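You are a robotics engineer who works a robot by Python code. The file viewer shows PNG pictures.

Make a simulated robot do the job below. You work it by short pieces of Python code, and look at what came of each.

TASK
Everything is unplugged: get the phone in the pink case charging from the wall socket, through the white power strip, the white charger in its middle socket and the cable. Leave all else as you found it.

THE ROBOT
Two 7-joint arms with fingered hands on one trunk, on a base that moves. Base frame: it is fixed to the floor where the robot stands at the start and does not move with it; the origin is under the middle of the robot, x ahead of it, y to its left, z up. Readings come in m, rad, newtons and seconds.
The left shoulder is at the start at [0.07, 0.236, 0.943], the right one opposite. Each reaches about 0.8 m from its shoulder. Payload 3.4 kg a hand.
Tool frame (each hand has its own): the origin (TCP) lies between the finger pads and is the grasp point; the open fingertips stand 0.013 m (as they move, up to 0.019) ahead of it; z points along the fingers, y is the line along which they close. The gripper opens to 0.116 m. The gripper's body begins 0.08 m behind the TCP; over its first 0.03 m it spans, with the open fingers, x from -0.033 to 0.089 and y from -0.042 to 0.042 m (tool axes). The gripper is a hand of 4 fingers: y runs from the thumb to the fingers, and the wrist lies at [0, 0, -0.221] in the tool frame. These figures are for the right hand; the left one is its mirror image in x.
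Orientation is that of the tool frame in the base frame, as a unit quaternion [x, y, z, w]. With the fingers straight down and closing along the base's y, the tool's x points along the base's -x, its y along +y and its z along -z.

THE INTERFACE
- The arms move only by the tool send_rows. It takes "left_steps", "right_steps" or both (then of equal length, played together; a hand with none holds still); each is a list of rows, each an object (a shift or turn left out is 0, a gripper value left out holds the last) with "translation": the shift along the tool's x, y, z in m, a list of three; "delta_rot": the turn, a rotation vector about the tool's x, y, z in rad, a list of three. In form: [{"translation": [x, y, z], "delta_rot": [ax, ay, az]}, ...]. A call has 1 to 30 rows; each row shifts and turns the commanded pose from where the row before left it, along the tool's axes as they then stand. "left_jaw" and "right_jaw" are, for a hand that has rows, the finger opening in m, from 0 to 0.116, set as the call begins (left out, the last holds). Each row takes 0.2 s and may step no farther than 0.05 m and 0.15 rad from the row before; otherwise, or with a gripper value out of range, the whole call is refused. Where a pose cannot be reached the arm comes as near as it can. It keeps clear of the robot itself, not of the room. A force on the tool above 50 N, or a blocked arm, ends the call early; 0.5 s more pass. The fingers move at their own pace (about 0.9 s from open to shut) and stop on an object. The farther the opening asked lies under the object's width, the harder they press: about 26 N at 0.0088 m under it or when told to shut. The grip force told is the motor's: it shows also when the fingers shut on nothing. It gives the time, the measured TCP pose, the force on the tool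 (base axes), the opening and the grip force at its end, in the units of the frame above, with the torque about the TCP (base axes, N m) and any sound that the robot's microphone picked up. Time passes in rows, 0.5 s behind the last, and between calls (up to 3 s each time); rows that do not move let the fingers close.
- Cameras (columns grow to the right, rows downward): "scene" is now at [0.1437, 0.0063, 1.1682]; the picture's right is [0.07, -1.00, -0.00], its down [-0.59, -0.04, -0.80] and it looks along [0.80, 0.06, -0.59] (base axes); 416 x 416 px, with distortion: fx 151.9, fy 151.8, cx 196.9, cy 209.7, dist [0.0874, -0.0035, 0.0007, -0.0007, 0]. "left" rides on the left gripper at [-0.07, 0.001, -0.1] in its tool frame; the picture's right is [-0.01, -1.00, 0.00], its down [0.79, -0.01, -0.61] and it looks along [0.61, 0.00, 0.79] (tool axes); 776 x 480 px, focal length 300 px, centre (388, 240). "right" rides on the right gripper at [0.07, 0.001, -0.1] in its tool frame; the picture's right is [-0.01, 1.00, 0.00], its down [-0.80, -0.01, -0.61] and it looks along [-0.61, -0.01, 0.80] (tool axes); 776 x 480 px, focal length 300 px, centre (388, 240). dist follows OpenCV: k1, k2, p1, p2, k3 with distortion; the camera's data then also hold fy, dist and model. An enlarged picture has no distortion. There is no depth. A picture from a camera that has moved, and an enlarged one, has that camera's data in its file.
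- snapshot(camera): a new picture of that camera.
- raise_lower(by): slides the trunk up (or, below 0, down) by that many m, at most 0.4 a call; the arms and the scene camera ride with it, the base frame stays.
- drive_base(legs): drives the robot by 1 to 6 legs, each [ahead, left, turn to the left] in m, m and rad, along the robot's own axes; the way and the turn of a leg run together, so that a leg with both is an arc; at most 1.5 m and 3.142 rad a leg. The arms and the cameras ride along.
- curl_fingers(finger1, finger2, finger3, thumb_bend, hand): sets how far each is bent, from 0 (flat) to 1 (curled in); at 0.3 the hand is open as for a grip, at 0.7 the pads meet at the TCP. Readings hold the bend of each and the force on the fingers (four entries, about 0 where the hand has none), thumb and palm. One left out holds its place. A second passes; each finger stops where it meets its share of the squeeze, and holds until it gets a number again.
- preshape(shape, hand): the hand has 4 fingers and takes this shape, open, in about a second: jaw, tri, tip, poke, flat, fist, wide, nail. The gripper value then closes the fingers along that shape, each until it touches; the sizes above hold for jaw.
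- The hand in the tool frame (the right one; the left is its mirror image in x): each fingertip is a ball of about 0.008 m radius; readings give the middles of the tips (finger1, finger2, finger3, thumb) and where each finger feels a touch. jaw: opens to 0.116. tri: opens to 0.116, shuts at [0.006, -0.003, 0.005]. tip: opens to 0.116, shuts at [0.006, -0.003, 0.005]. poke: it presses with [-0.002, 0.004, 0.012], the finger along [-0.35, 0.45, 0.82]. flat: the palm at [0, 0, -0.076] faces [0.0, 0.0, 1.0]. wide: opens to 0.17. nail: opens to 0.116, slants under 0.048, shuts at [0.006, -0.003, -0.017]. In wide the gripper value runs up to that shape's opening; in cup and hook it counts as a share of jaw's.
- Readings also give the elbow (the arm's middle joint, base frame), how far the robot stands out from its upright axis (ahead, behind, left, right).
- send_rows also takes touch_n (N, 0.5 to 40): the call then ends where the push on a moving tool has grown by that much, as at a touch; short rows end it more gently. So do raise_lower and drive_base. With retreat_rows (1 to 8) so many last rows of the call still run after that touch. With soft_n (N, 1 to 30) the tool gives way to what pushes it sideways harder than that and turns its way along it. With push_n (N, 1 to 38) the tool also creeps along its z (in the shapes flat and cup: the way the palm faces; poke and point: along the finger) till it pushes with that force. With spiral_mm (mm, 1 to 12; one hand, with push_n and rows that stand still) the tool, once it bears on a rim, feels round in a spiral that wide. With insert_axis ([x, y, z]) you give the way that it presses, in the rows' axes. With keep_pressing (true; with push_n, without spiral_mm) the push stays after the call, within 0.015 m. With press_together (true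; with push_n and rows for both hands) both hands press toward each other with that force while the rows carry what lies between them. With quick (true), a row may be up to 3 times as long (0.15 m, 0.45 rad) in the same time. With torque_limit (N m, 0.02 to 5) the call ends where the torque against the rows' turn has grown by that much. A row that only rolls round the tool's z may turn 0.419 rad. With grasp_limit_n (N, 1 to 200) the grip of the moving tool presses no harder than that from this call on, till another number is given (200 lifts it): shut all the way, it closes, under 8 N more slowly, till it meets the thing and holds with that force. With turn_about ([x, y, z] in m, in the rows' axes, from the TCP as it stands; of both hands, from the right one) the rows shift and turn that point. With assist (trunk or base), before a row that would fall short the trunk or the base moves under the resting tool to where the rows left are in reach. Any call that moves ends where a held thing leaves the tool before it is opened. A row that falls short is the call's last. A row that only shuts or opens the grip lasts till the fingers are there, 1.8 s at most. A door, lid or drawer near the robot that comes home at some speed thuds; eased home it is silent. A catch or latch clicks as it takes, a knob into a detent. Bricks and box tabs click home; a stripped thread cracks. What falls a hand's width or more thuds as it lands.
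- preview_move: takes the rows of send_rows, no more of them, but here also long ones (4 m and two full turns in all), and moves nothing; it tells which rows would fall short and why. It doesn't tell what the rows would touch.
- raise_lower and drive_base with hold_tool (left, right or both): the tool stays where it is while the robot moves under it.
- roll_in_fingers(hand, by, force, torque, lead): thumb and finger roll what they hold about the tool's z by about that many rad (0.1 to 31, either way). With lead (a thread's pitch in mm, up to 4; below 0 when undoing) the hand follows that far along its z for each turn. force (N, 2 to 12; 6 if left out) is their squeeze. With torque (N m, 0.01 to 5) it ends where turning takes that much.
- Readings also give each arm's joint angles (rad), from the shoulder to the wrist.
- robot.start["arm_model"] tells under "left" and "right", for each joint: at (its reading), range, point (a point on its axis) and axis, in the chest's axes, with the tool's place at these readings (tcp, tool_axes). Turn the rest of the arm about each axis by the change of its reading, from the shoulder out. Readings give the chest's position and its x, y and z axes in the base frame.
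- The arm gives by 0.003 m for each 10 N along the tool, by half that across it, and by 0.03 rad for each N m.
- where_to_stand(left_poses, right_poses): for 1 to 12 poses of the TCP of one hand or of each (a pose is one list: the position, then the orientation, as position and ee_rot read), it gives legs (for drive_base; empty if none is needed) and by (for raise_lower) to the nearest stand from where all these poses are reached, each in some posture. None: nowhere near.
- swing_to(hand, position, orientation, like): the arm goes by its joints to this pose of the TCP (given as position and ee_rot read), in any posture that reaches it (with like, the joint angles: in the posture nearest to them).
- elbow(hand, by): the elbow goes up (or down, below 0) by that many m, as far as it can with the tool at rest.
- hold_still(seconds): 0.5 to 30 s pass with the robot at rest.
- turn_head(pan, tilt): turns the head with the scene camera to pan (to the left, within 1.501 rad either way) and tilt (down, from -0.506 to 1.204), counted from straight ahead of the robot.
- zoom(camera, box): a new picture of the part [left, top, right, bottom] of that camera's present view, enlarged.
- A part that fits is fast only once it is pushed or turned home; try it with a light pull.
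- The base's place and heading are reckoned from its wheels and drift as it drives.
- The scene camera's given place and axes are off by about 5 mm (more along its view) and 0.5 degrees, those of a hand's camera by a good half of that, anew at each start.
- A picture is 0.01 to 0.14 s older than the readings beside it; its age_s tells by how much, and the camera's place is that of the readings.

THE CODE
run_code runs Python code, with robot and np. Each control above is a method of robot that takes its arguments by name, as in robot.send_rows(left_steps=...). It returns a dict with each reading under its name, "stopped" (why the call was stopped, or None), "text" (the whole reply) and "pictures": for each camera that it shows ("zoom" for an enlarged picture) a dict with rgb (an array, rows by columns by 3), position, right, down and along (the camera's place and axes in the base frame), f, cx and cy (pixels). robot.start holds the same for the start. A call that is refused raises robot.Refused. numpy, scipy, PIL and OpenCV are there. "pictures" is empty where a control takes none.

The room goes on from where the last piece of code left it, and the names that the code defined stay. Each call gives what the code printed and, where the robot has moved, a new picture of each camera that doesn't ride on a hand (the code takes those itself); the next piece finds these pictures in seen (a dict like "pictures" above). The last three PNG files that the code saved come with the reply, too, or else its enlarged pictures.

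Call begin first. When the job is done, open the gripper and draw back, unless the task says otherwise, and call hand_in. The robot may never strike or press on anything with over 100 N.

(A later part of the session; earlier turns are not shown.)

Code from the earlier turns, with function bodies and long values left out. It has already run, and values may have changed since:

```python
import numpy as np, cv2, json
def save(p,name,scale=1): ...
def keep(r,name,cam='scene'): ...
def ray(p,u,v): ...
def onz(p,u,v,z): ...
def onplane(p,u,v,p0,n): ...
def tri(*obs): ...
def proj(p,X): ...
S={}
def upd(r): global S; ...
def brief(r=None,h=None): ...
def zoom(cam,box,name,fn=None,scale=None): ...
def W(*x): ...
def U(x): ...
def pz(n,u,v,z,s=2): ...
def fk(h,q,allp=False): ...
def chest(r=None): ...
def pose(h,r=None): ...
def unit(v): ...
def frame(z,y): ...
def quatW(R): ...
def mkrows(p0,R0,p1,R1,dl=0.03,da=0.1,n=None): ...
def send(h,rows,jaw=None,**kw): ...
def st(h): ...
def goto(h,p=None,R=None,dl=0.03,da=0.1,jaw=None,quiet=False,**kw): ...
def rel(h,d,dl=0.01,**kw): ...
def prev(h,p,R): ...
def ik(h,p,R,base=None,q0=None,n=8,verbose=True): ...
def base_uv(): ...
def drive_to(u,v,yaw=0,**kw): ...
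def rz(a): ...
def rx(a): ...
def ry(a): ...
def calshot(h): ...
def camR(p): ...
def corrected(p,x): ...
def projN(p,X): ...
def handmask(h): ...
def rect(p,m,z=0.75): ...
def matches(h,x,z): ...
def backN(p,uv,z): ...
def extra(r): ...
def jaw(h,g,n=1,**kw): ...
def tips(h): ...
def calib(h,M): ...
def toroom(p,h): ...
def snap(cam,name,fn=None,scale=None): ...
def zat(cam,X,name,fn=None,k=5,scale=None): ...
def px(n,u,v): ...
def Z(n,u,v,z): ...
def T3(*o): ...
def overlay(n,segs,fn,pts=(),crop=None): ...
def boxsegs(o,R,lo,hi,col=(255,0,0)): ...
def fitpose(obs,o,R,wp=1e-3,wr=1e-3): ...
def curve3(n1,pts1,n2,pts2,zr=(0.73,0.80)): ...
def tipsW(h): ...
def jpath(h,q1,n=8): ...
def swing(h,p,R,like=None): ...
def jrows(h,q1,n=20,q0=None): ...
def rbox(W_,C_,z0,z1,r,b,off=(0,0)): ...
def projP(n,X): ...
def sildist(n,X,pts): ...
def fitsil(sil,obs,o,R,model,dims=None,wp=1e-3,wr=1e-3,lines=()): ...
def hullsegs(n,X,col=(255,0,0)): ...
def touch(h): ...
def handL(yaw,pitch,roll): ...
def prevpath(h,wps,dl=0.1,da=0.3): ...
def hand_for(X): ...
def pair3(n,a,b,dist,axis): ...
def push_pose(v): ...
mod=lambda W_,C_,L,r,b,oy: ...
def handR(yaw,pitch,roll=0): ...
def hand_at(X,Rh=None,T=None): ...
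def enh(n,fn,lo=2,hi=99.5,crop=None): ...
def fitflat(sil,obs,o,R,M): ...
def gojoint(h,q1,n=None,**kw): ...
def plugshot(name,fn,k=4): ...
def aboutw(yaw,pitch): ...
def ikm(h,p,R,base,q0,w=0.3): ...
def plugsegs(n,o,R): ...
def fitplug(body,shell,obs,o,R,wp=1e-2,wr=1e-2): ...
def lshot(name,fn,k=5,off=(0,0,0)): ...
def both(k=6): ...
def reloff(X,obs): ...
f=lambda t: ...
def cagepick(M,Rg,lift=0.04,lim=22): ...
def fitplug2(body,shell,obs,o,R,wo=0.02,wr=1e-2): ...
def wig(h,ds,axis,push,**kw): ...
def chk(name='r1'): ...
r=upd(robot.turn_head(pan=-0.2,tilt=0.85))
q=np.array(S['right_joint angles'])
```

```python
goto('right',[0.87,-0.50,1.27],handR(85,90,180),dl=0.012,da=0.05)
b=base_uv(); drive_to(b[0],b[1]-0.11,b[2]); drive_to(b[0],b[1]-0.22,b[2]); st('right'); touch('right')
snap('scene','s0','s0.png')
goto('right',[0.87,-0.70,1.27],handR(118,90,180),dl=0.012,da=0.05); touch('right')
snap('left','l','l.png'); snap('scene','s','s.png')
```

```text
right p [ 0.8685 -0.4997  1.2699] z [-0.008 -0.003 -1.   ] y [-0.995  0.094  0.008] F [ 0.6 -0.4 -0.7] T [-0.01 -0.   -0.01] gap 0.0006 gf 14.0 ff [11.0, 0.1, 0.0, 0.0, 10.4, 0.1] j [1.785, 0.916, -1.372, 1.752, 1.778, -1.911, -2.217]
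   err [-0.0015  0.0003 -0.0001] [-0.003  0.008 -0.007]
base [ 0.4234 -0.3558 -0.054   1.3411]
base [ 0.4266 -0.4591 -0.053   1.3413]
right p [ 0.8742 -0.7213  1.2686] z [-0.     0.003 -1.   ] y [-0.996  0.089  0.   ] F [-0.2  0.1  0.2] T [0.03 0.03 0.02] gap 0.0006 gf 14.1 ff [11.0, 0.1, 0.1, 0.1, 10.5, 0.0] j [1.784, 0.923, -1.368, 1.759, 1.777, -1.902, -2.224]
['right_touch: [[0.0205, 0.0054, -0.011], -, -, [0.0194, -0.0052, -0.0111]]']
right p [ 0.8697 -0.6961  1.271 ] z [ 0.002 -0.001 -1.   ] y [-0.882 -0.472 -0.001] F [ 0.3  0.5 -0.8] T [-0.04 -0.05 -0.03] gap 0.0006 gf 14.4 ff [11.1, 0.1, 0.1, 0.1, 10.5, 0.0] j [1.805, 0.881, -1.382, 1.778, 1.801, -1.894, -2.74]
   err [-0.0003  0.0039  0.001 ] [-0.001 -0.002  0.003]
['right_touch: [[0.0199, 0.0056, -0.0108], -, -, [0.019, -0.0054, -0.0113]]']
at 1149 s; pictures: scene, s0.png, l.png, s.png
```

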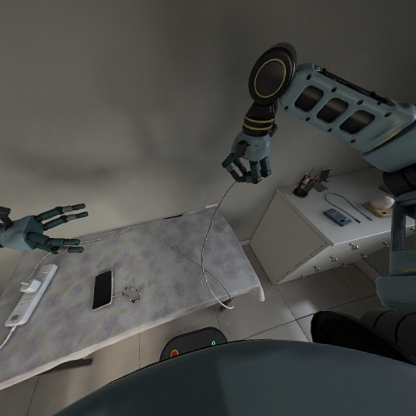

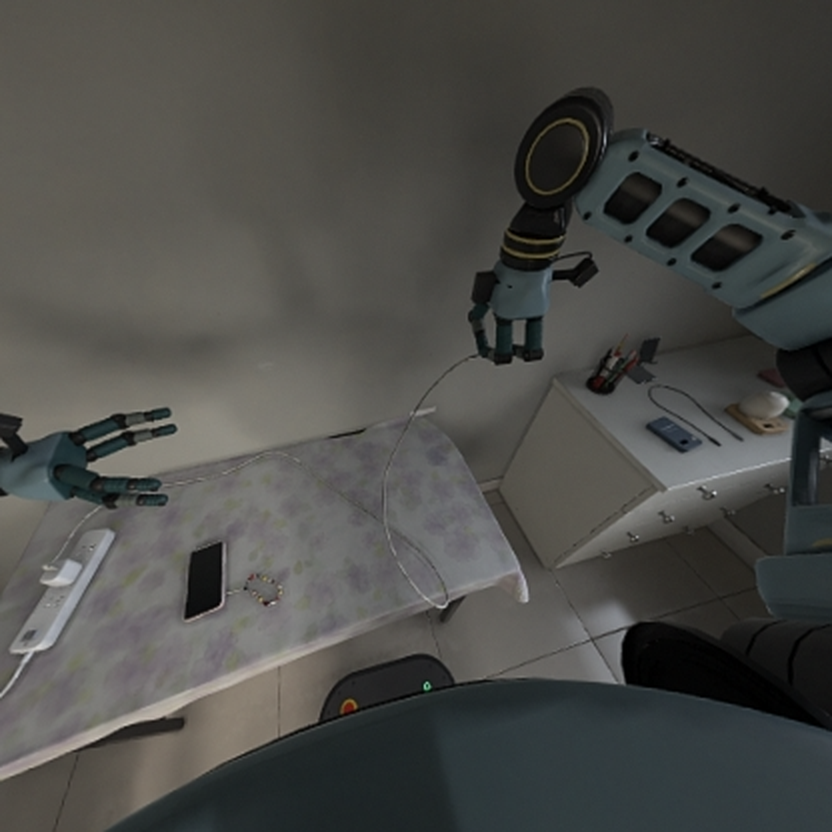

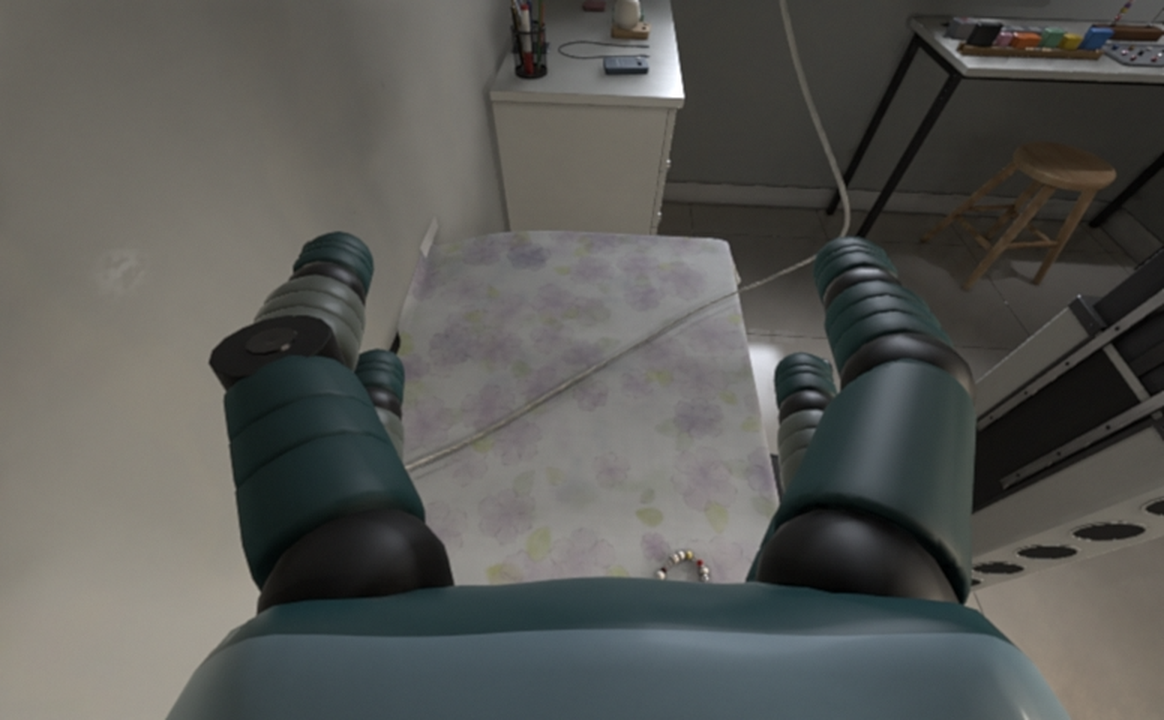

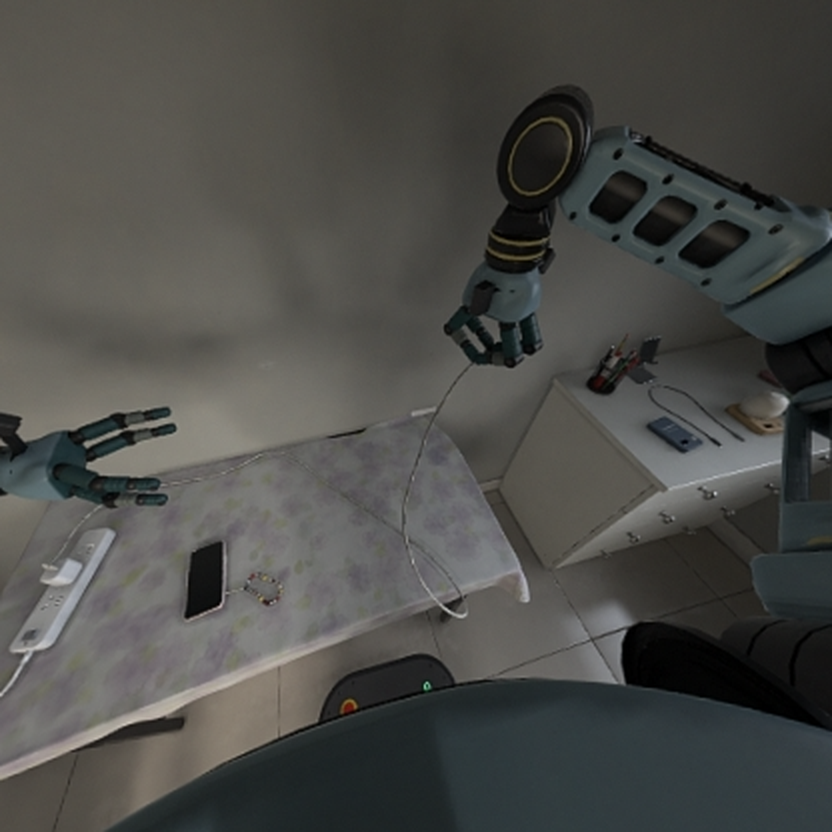

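```python
goto('right',[0.96,-0.76,1.26],handR(105,90,180),dl=0.012,da=0.05); touch('right')
b=base_uv(); drive_to(0.52,b[1],b[2]); st('right')
snap('left','l','l.png'); snap('scene','s','s.png')
```

```text
right p [ 0.9606 -0.7605  1.2591] z [-0.006  0.001 -1.   ] y [-0.965 -0.261  0.006] F [ 0.3 -0.1 -0.3] T [-0.02  0.04  0.03] gap 0.0006 gf 13.2 ff [10.9, 0.0, 0.0, 0.1, 10.5, 0.1] j [1.787, 0.756, -1.45, 1.297, 1.658, -1.873, -2.897]
   err [ 0.0006 -0.0005 -0.0009] [0.001 0.006 0.002]
['right_touch: [[0.0198, 0.0052, -0.0098], -, -, [0.019, -0.0043, -0.0105]]']
base [ 0.5212 -0.4599 -0.053   1.3409]
right p [ 1.0487 -0.7599  1.2604] z [ 0.  0. -1.] y [-0.965 -0.264  0.   ] F [-1.1  0.6  0.3] T [ 0.02  0.02 -0.01] gap 0.0006 gf 13.9 ff [11.0, 0.1, 0.1, 0.0, 10.4, 0.0] j [1.787, 0.759, -1.45, 1.302, 1.658, -1.871, -2.896]
at 1155 s; pictures: scene, l.png, s.png
```

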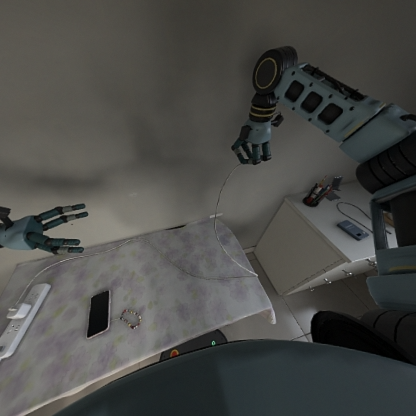

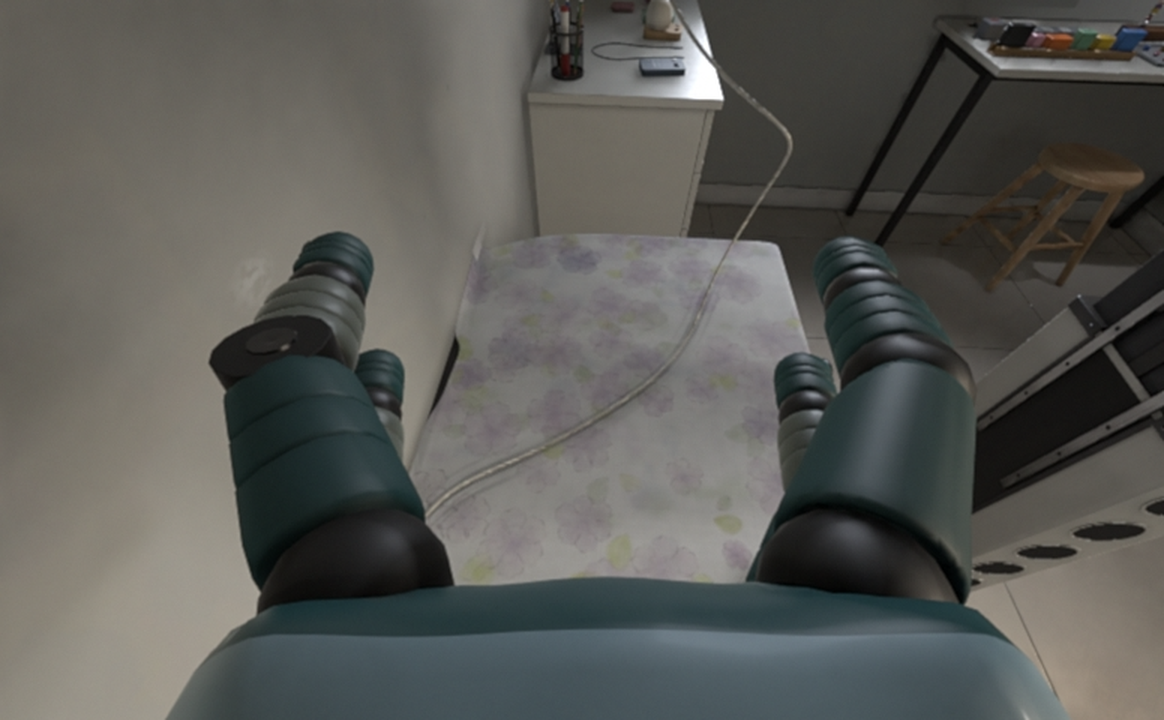

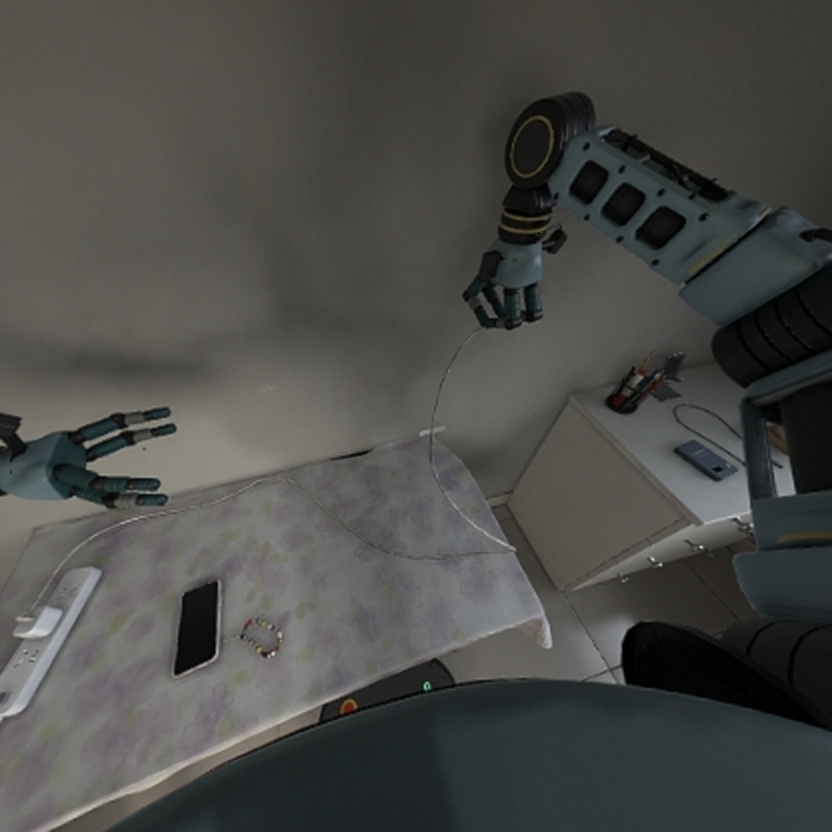

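```python
st('left')
p,R=pose('left'); goto('left',p+[-0.04,0.10,0.02],handL(-75,20,0),dl=0.02)
goto('right',[1.05,-0.64,1.16],handR(118,90,180),dl=0.012,da=0.05)
r=upd(robot.raise_lower(by=-0.08)); extra(r)
goto('right',[1.03,-0.54,1.04],handR(130,90,180),dl=0.012,da=0.05); touch('right')
snap('left','l','l.png'); snap('scene','s','s.png')
```

```text
left p [ 0.9902 -0.218   1.1715] z [ 0.096 -0.962 -0.257] y [0.995 0.097 0.007] F [-0.7  0.8  0.1] T [ 0.04  0.04 -0.01] gap 0.1161 gf 0.1 ff [0.1, 0.1, 0.0, 0.1, 0.0, 0.0] j [1.508, 1.428, -1.838, 1.613, -0.176, 1.171, 2.88]
left p [ 0.9509 -0.1171  1.1906] z [ 0.243 -0.907 -0.345] y [0.966 0.258 0.002] F [-0.9  0.2 -0.2] T [-0.04 -0.02 -0.02] gap 0.1161 gf 0.0 ff [0.1, 0.0, 0.1, 0.0, 0.0, 0.0] j [1.524, 1.738, -1.747, 1.667, -0.316, 1.269, 3.005]
   err [ 0.0007  0.0009 -0.0009] [ 0.003 -0.001 -0.001]
right p [ 1.0499 -0.639   1.1611] z [ 0.  0. -1.] y [-0.882 -0.471  0.   ] F [ 0.6  1.  -0.2] T [-0.02 -0.01  0.01] gap 0.0006 gf 14.1 ff [10.9, 0.0, 0.0, 0.0, 10.4, 0.1] j [1.614, 0.578, -1.494, 1.428, 1.592, -1.672, -2.831]
   err [-0.0001  0.001   0.0011] [-0.    -0.     0.002]
right p [ 1.0283 -0.5401  1.0374] z [-0.005 -0.002 -1.   ] y [-0.768 -0.64   0.005] F [ 0.6  0.4 -0.4] T [-0.03  0.01 -0.02] gap 0.0006 gf 13.9 ff [11.0, 0.0, 0.1, 0.0, 10.2, 0.0] j [1.538, 0.361, -1.532, 1.422, 1.536, -1.593, -2.829]
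   err [-0.0017 -0.0001 -0.0026] [-0.002  0.005 -0.003]
['right_touch: [[0.0196, 0.0047, -0.0109], -, -, [0.0196, -0.0055, -0.011]]']
at 1164 s; pictures: scene, l.png, s.png
```

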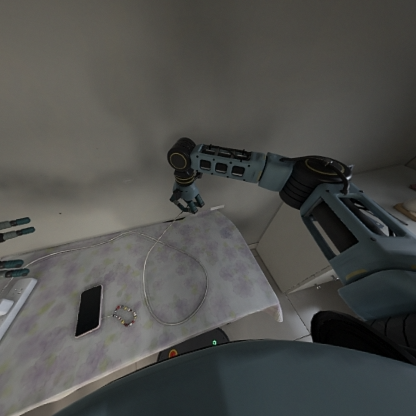

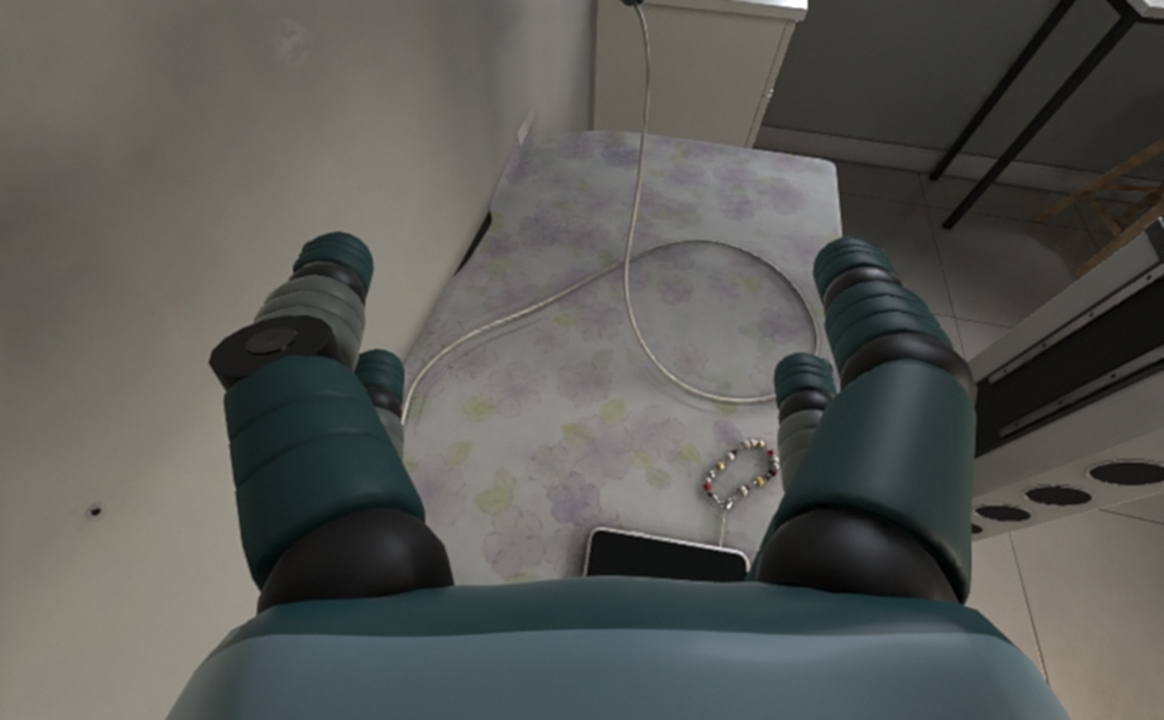

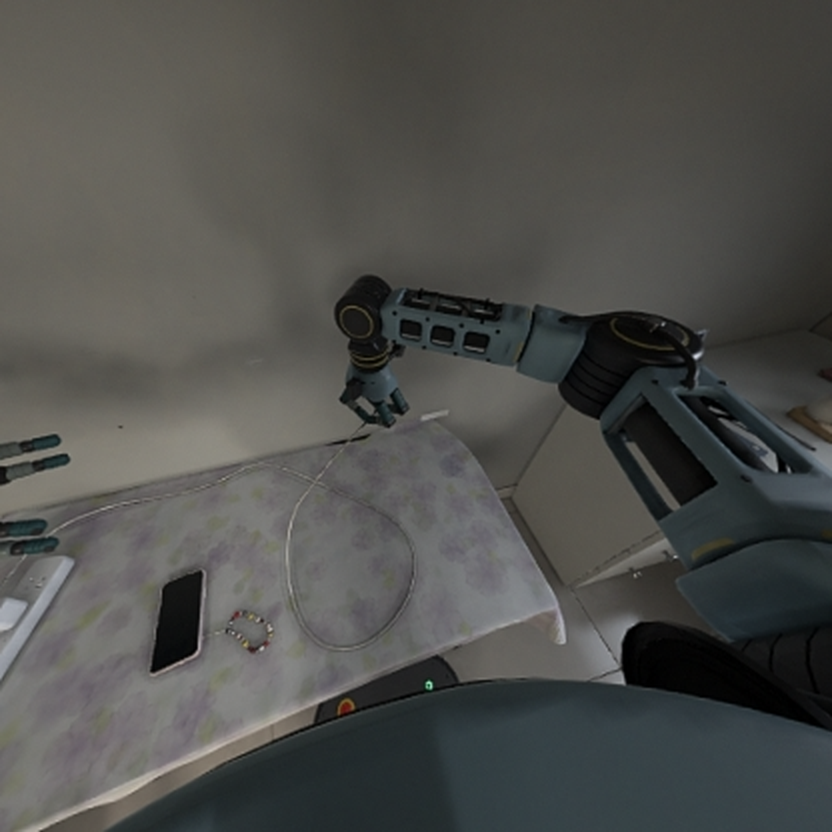

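```python
goto('right',[0.96,-0.44,1.0],handR(148,90,180),dl=0.012,da=0.05); touch('right')
b=base_uv(); drive_to(0.47,-0.32,b[2]); st('right')
r=upd(robot.turn_head(pan=0.0,tilt=0.9))
snap('left','l','l.png'); snap('scene','s','s.png')
```

```text
right p [ 0.9612 -0.4394  1.0014] z [ 0.002  0.002 -1.   ] y [-0.529 -0.849 -0.003] F [-0.5  1.1 -0.3] T [-0.    0.01  0.01] gap 0.0006 gf 13.8 ff [11.1, 0.0, 0.0, 0.0, 10.1, 0.1] j [1.482, 0.159, -1.588, 1.513, 1.48, -1.531, -2.848]
   err [0.0012 0.0006 0.0014] [ 0.002 -0.002  0.001]
['right_touch: [[0.0189, 0.0058, -0.0111], -, -, [0.0184, -0.0047, -0.0108]]']
base [ 0.4691 -0.3176 -0.048   1.2628]
right p [ 0.9095 -0.2984  1.0015] z [ 0.004  0.001 -1.   ] y [-0.527 -0.85  -0.003] F [-0.4  0.4 -0.3] T [0.03 0.03 0.  ] gap 0.0006 gf 13.9 ff [10.8, 0.0, 0.0, 0.0, 10.3, 0.1] j [1.482, 0.157, -1.588, 1.511, 1.482, -1.531, -2.848]
at 1170 s; pictures: scene, l.png, s.png
```

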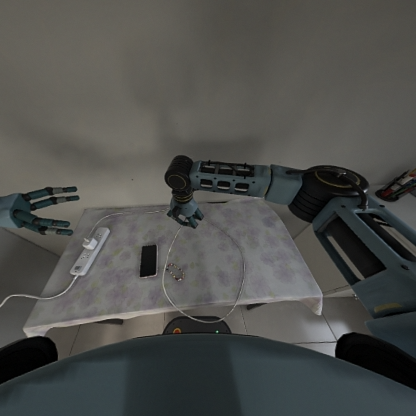

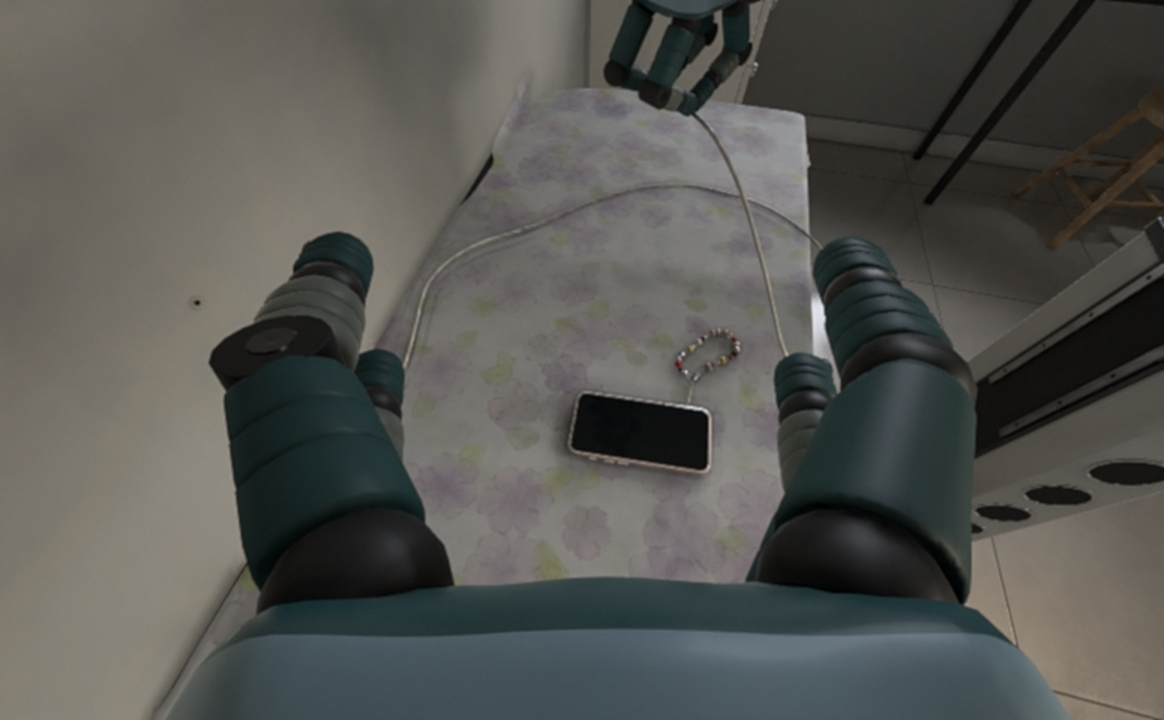

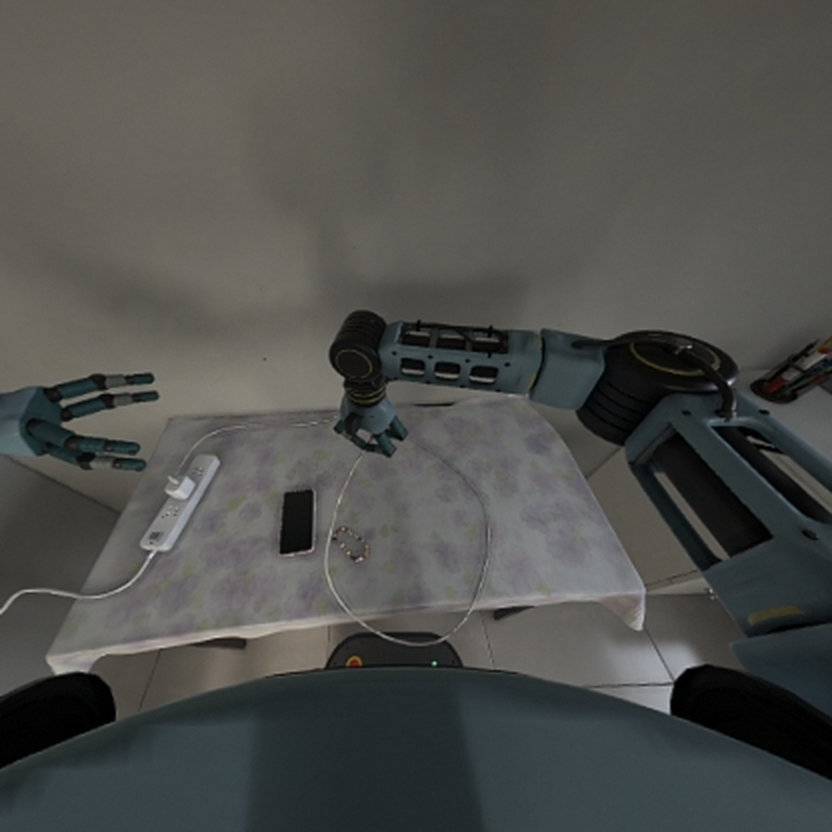

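```python
goto('right',[0.99,-0.37,0.98],handR(135,90,180),dl=0.012,da=0.05)
b=base_uv(); drive_to(0.535,-0.34,b[2]); st('right')
r=upd(robot.raise_lower(by=-0.13)); extra(r); st('right'); st('left'); touch('right')
snap('left','l','l.png'); snap('scene','s','s.png')
```

```text
right p [ 0.9898 -0.3715  0.9818] z [ 0.  0. -1.] y [-0.705 -0.71   0.   ] F [-0.1 -0.   0.4] T [-0.    0.02  0.  ] gap 0.0006 gf 13.9 ff [10.9, 0.0, 0.0, 0.1, 10.3, 0.0] j [1.445, 0.237, -1.576, 1.272, 1.463, -1.503, -2.943]
   err [-0.0002 -0.0015  0.0018] [-0.    -0.     0.004]
base [ 0.5354 -0.3407 -0.048   1.2625]
right p [ 1.0576 -0.3932  0.9798] z [-0.002 -0.001 -1.   ] y [-0.703 -0.711  0.003] F [0.1 0.  0.1] T [-0.03 -0.02  0.  ] gap 0.0006 gf 13.9 ff [10.9, 0.0, 0.1, 0.0, 10.3, 0.1] j [1.445, 0.237, -1.576, 1.271, 1.463, -1.501, -2.943]
right p [ 1.0541 -0.3916  0.8523] z [ 0.  0. -1.] y [-0.703 -0.711  0.   ] F [-0.5 -0.5 -0.3] T [ 0.02 -0.01 -0.01] gap 0.0006 gf 13.7 ff [10.9, 0.0, 0.0, 0.0, 10.2, 0.0] j [1.449, 0.237, -1.583, 1.269, 1.464, -1.496, -2.943]
left p [0.965  0.0025 0.9822] z [ 0.246 -0.907 -0.343] y [0.965 0.262 0.001] F [0.6 0.3 0.4] T [-0.03 -0.02  0.06] gap 0.1161 gf 0.0 ff [0.0, 0.0, 0.0, 0.1, 0.1, 0.1] j [1.513, 1.733, -1.745, 1.665, -0.312, 1.264, 2.997]
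['right_touch: [[0.0192, 0.0049, -0.0107], -, -, [0.0174, -0.0047, -0.0111]]']
at 1176 s; pictures: scene, l.png, s.png
```

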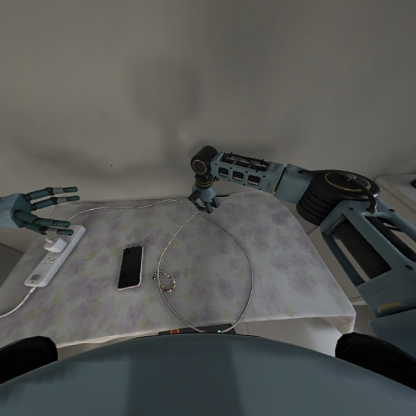

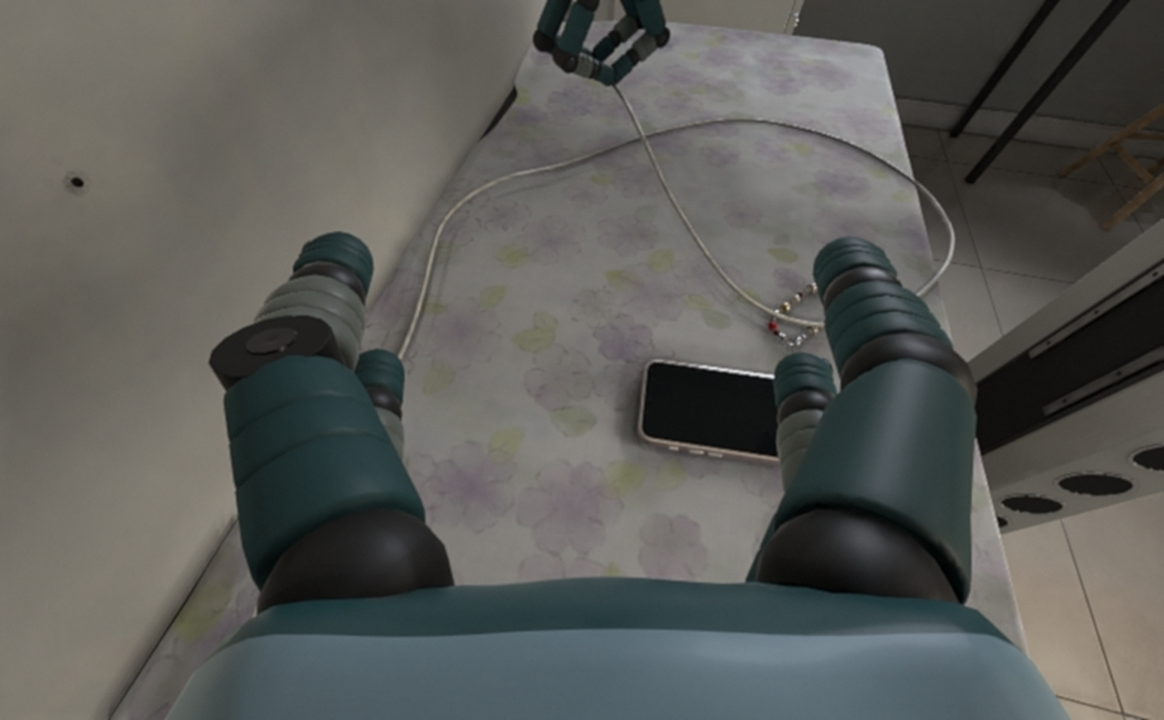

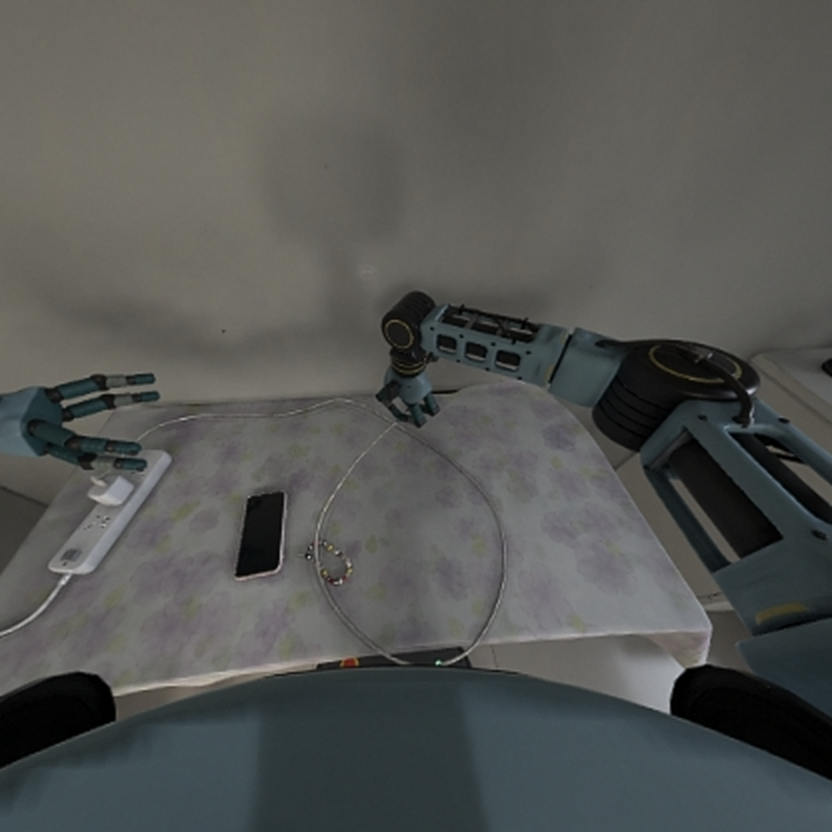

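```python
goto('right',[1.05,-0.42,0.97],handR(128,90,180),dl=0.012,da=0.05)
goto('right',[1.06,-0.56,0.97],handR(110,90,180),dl=0.012,da=0.05); touch('right')
snap('left','l','l.png'); snap('scene','s','s.png')
```

```text
right p [ 1.0495 -0.4224  0.9691] z [-0.001 -0.004 -1.   ] y [-0.787 -0.617  0.003] F [-0.1  0.5  0.4] T [0.01 0.   0.01] gap 0.0006 gf 13.7 ff [10.8, 0.1, 0.0, 0.0, 10.3, 0.0] j [1.607, 0.335, -1.438, 1.365, 1.573, -1.721, -2.82]
   err [-0.0005 -0.0024 -0.0009] [-0.004  0.001  0.001]
right p [ 1.0615 -0.5581  0.9696] z [-0.004 -0.002 -1.   ] y [-0.94  -0.341  0.004] F [-0.7 -0.3 -0.5] T [-0.05 -0.01  0.02] gap 0.0006 gf 13.9 ff [10.8, 0.0, 0.0, 0.0, 10.2, 0.0] j [1.611, 0.67, -1.443, 1.456, 1.587, -1.726, -2.751]
   err [ 0.0015  0.0019 -0.0004] [-0.002  0.004 -0.001]
['right_touch: [[0.0193, 0.0051, -0.011], -, -, [0.0185, -0.005, -0.0105]]']
at 1182 s; pictures: scene, l.png, s.png
```

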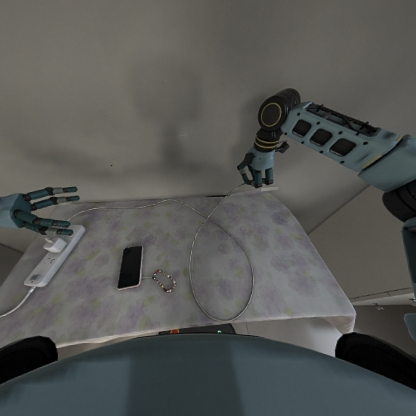

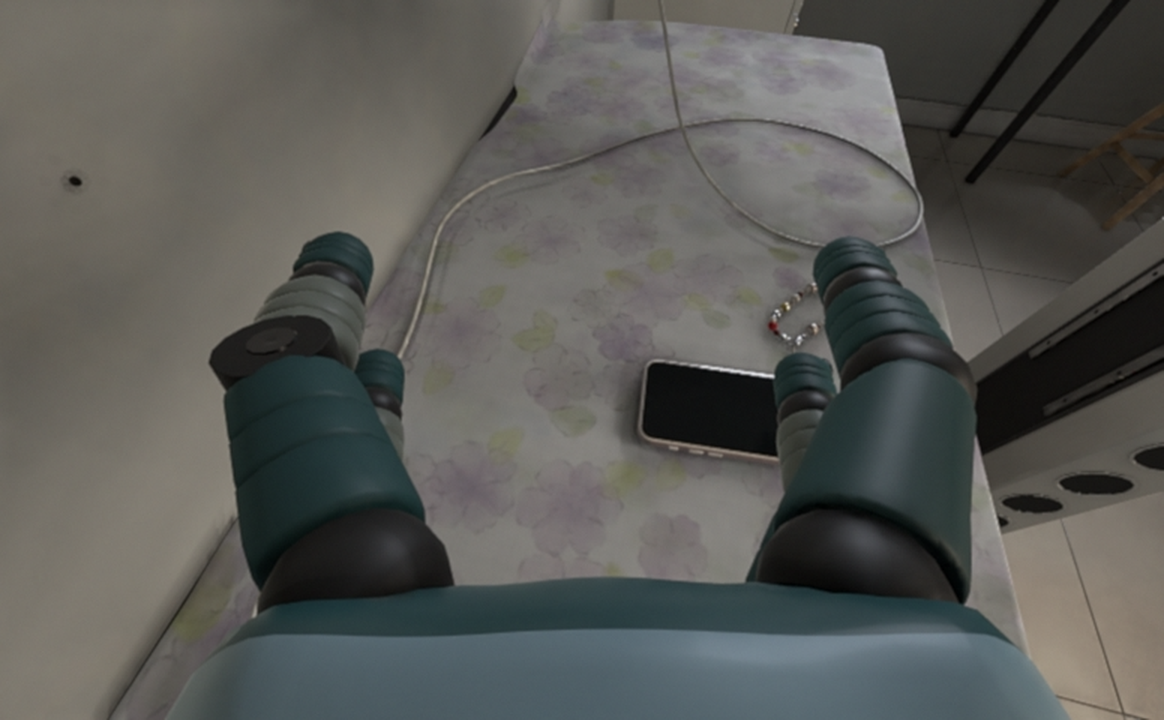

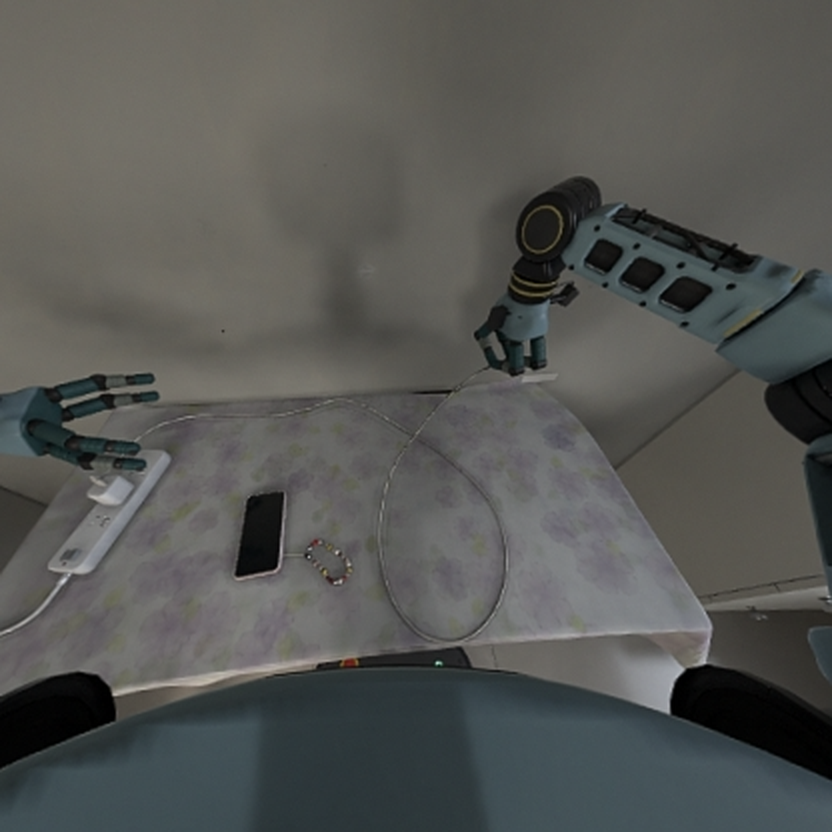

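```python
goto('right',[1.08,-0.62,0.86],handR(105,90,180),dl=0.012,da=0.05)
goto('right',[1.085,-0.645,0.76],handR(105,90,180),dl=0.01,da=0.05)
snap('scene','s0','s0.png')
rel('right',(0,0,-0.022),dl=0.002,touch_n=2.5)
jaw('right',0.03,4); st('right')
rel('right',(0,0,0.04),dl=0.006)
snap('right','r','r.png'); snap('scene','s','s.png')
```

```text
right p [ 1.0782 -0.6203  0.8594] z [ 0.004 -0.    -1.   ] y [-0.965 -0.261 -0.004] F [0.7 0.  0.6] T [-0.02  0.01 -0.01] gap 0.0006 gf 14.3 ff [10.9, 0.0, 0.0, 0.1, 10.3, 0.0] j [1.412, 0.749, -1.489, 1.351, 1.461, -1.511, -2.852]
   err [-0.0018 -0.0003 -0.0006] [-0.    -0.004  0.002]
right p [ 1.0873 -0.643   0.7599] z [ 0.001  0.002 -1.   ] y [-0.965 -0.261 -0.001] F [-0.6  0.2  0.5] T [-0.01 -0.01  0.01] gap 0.0006 gf 14.0 ff [10.8, 0.1, 0.1, 0.0, 10.2, 0.0] j [1.278, 0.688, -1.566, 1.154, 1.435, -1.307, -2.969]
   err [ 0.0023  0.002  -0.0001] [ 0.002 -0.001  0.002]
STOPPED: stopped in row 11 (right hand): the force on the tool changed by as much as was asked; the commanded pose now lies on the row's line, as far along as the tool got
  >> stopped in row 11 (right hand): the force on the tool changed by as much as was asked; the commanded pose now lies on the row's line, as far along as the tool got
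right p [ 1.0874 -0.6456  0.7422] z [ 0.004  0.002 -1.   ] y [-0.965 -0.261 -0.004] F [-0.6 -0.3  2.1] T [0.03 0.05 0.02] gap 0.0011 gf 14.4 ff [10.9, 0.0, 0.1, 0.1, 10.2, 0.0] j [1.244, 0.665, -1.566, 1.108, 1.424, -1.274, -2.988]
right p [ 1.0873 -0.6454  0.7424] z [ 0.004 -0.    -1.   ] y [-0.965 -0.261 -0.004] F [0.2 0.  0.7] T [ 0.01 -0.05  0.02] gap 0.0303 gf 0.0 ff [0.0, 0.1, 0.0, 0.0, 0.0, 0.1] j [1.244, 0.665, -1.566, 1.11, 1.424, -1.276, -2.986]
right p [ 1.088  -0.6435  0.7816] z [ 0.004  0.002 -1.   ] y [-0.965 -0.261 -0.004] F [-0.3  0.6  0.2] T [ 0.   -0.01  0.  ] gap 0.0304 gf 0.1 ff [0.0, 0.0, 0.0, 0.1, 0.1, 0.0] j [1.302, 0.707, -1.536, 1.19, 1.431, -1.358, -2.96]
at 1194 s; pictures: scene, s0.png, r.png, s.png
```

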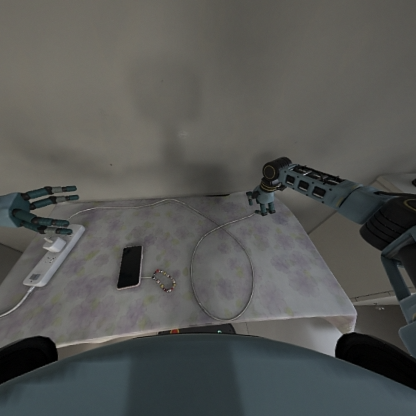

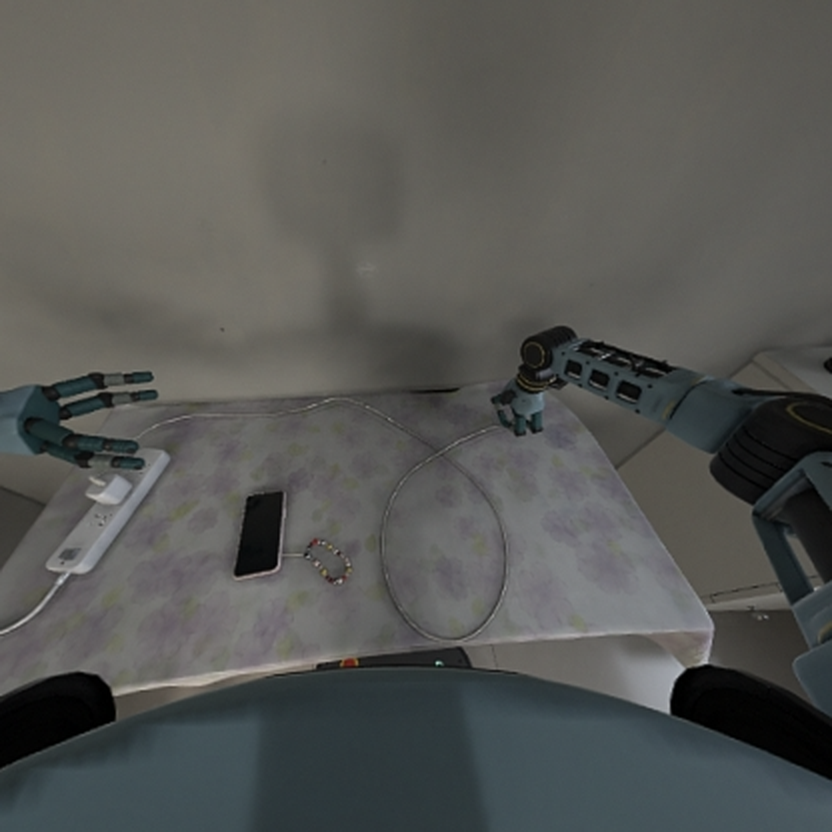

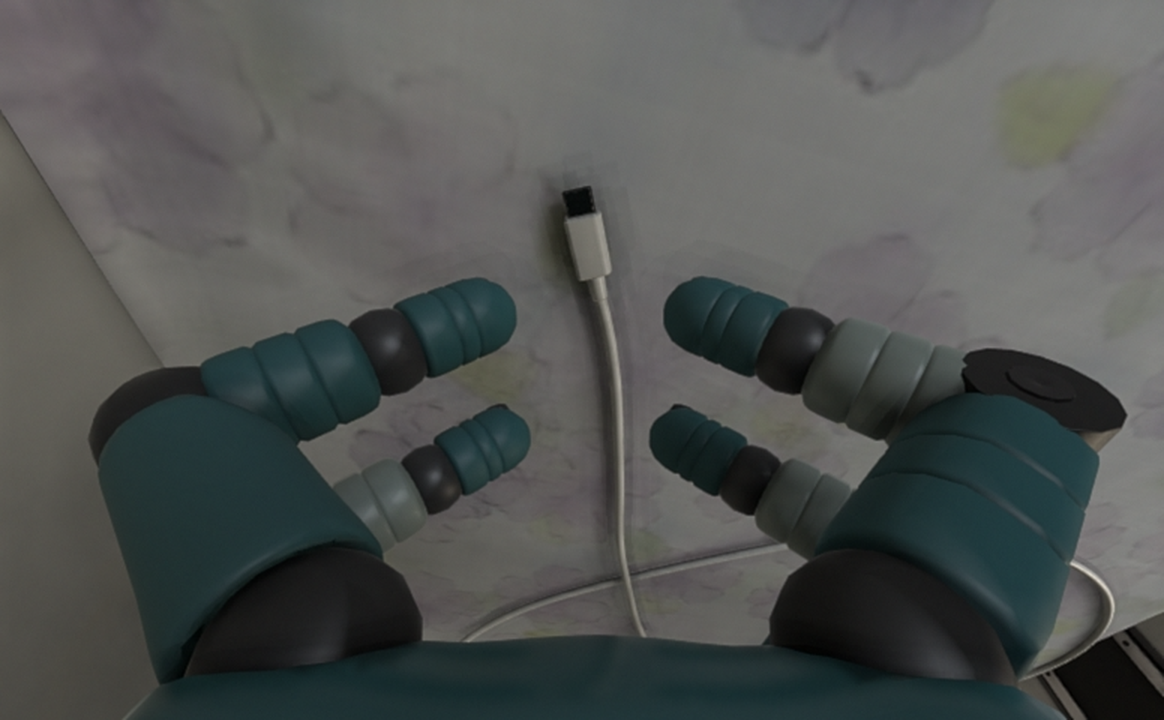

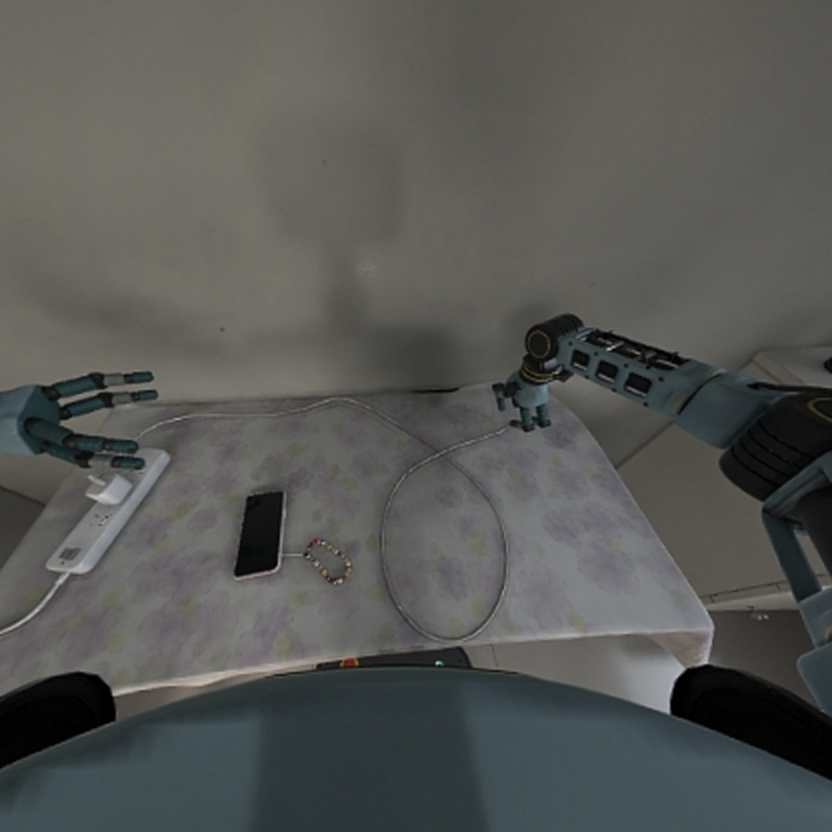

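```python
pts=[(340,400),(400,430),(443,457),(480,495),(503,535),(506,565),(495,608),(455,639),(410,618),(385,565),(390,505),(420,467),(505,431)]
for u,v in pts: print((u,v),Z('s',u,v,0.753))
goto('right',[0.98,-0.60,0.82],handR(50,90,180),dl=0.02)
goto('right',[0.86,-0.555,0.80],handR(0,90,180),dl=0.02)
snap('right','r','r.png')
```

```text
(340, 400) [ 1.1945 -0.235   0.753 ]
(400, 430) [ 1.0919 -0.3823  0.753 ]
(443, 457) [ 1.0134 -0.4727  0.753 ]
(480, 495) [ 0.9221 -0.5333  0.753 ]
(503, 535) [ 0.8439 -0.5569  0.753 ]
(506, 565) [ 0.7945 -0.5475  0.753 ]
(495, 608) [ 0.7345 -0.5117  0.753 ]
(455, 639) [ 0.6986 -0.4412  0.753 ]
(410, 618) [ 0.7264 -0.3757  0.753 ]
(385, 565) [ 0.8024 -0.3385  0.753 ]
(390, 505) [ 0.909  -0.3514  0.753 ]
(420, 467) [ 0.9908 -0.4194  0.753 ]
(505, 431) [ 1.0776 -0.6273  0.753 ]
right p [ 0.9786 -0.6003  0.8217] z [-0.004 -0.    -1.   ] y [-0.761  0.649  0.003] F [0.4 1.1 0.3] T [-0.01 -0.03  0.03] gap 0.0304 gf 0.1 ff [0.0, 0.1, 0.0, 0.1, 0.0, 0.0] j [1.288, 0.984, -1.499, 1.845, 1.377, -1.456, -1.618]
   err [-0.0014 -0.0003  0.0017] [-0.     0.004 -0.008]
right p [ 0.8612 -0.5557  0.8007] z [ 0.006  0.001 -1.   ] y [-0.006  1.     0.001] F [ 0.6 -1.  -1.4] T [-0.01 -0.    0.  ] gap 0.0304 gf 0.1 ff [0.1, 0.0, 0.0, 0.0, 0.0, 0.1] j [1.182, 1.124, -1.562, 2.316, 1.208, -1.431, -0.407]
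   err [ 0.0012 -0.0007  0.0007] [ 0.001 -0.006  0.006]
at 1199 s; pictures: scene, r.png
```

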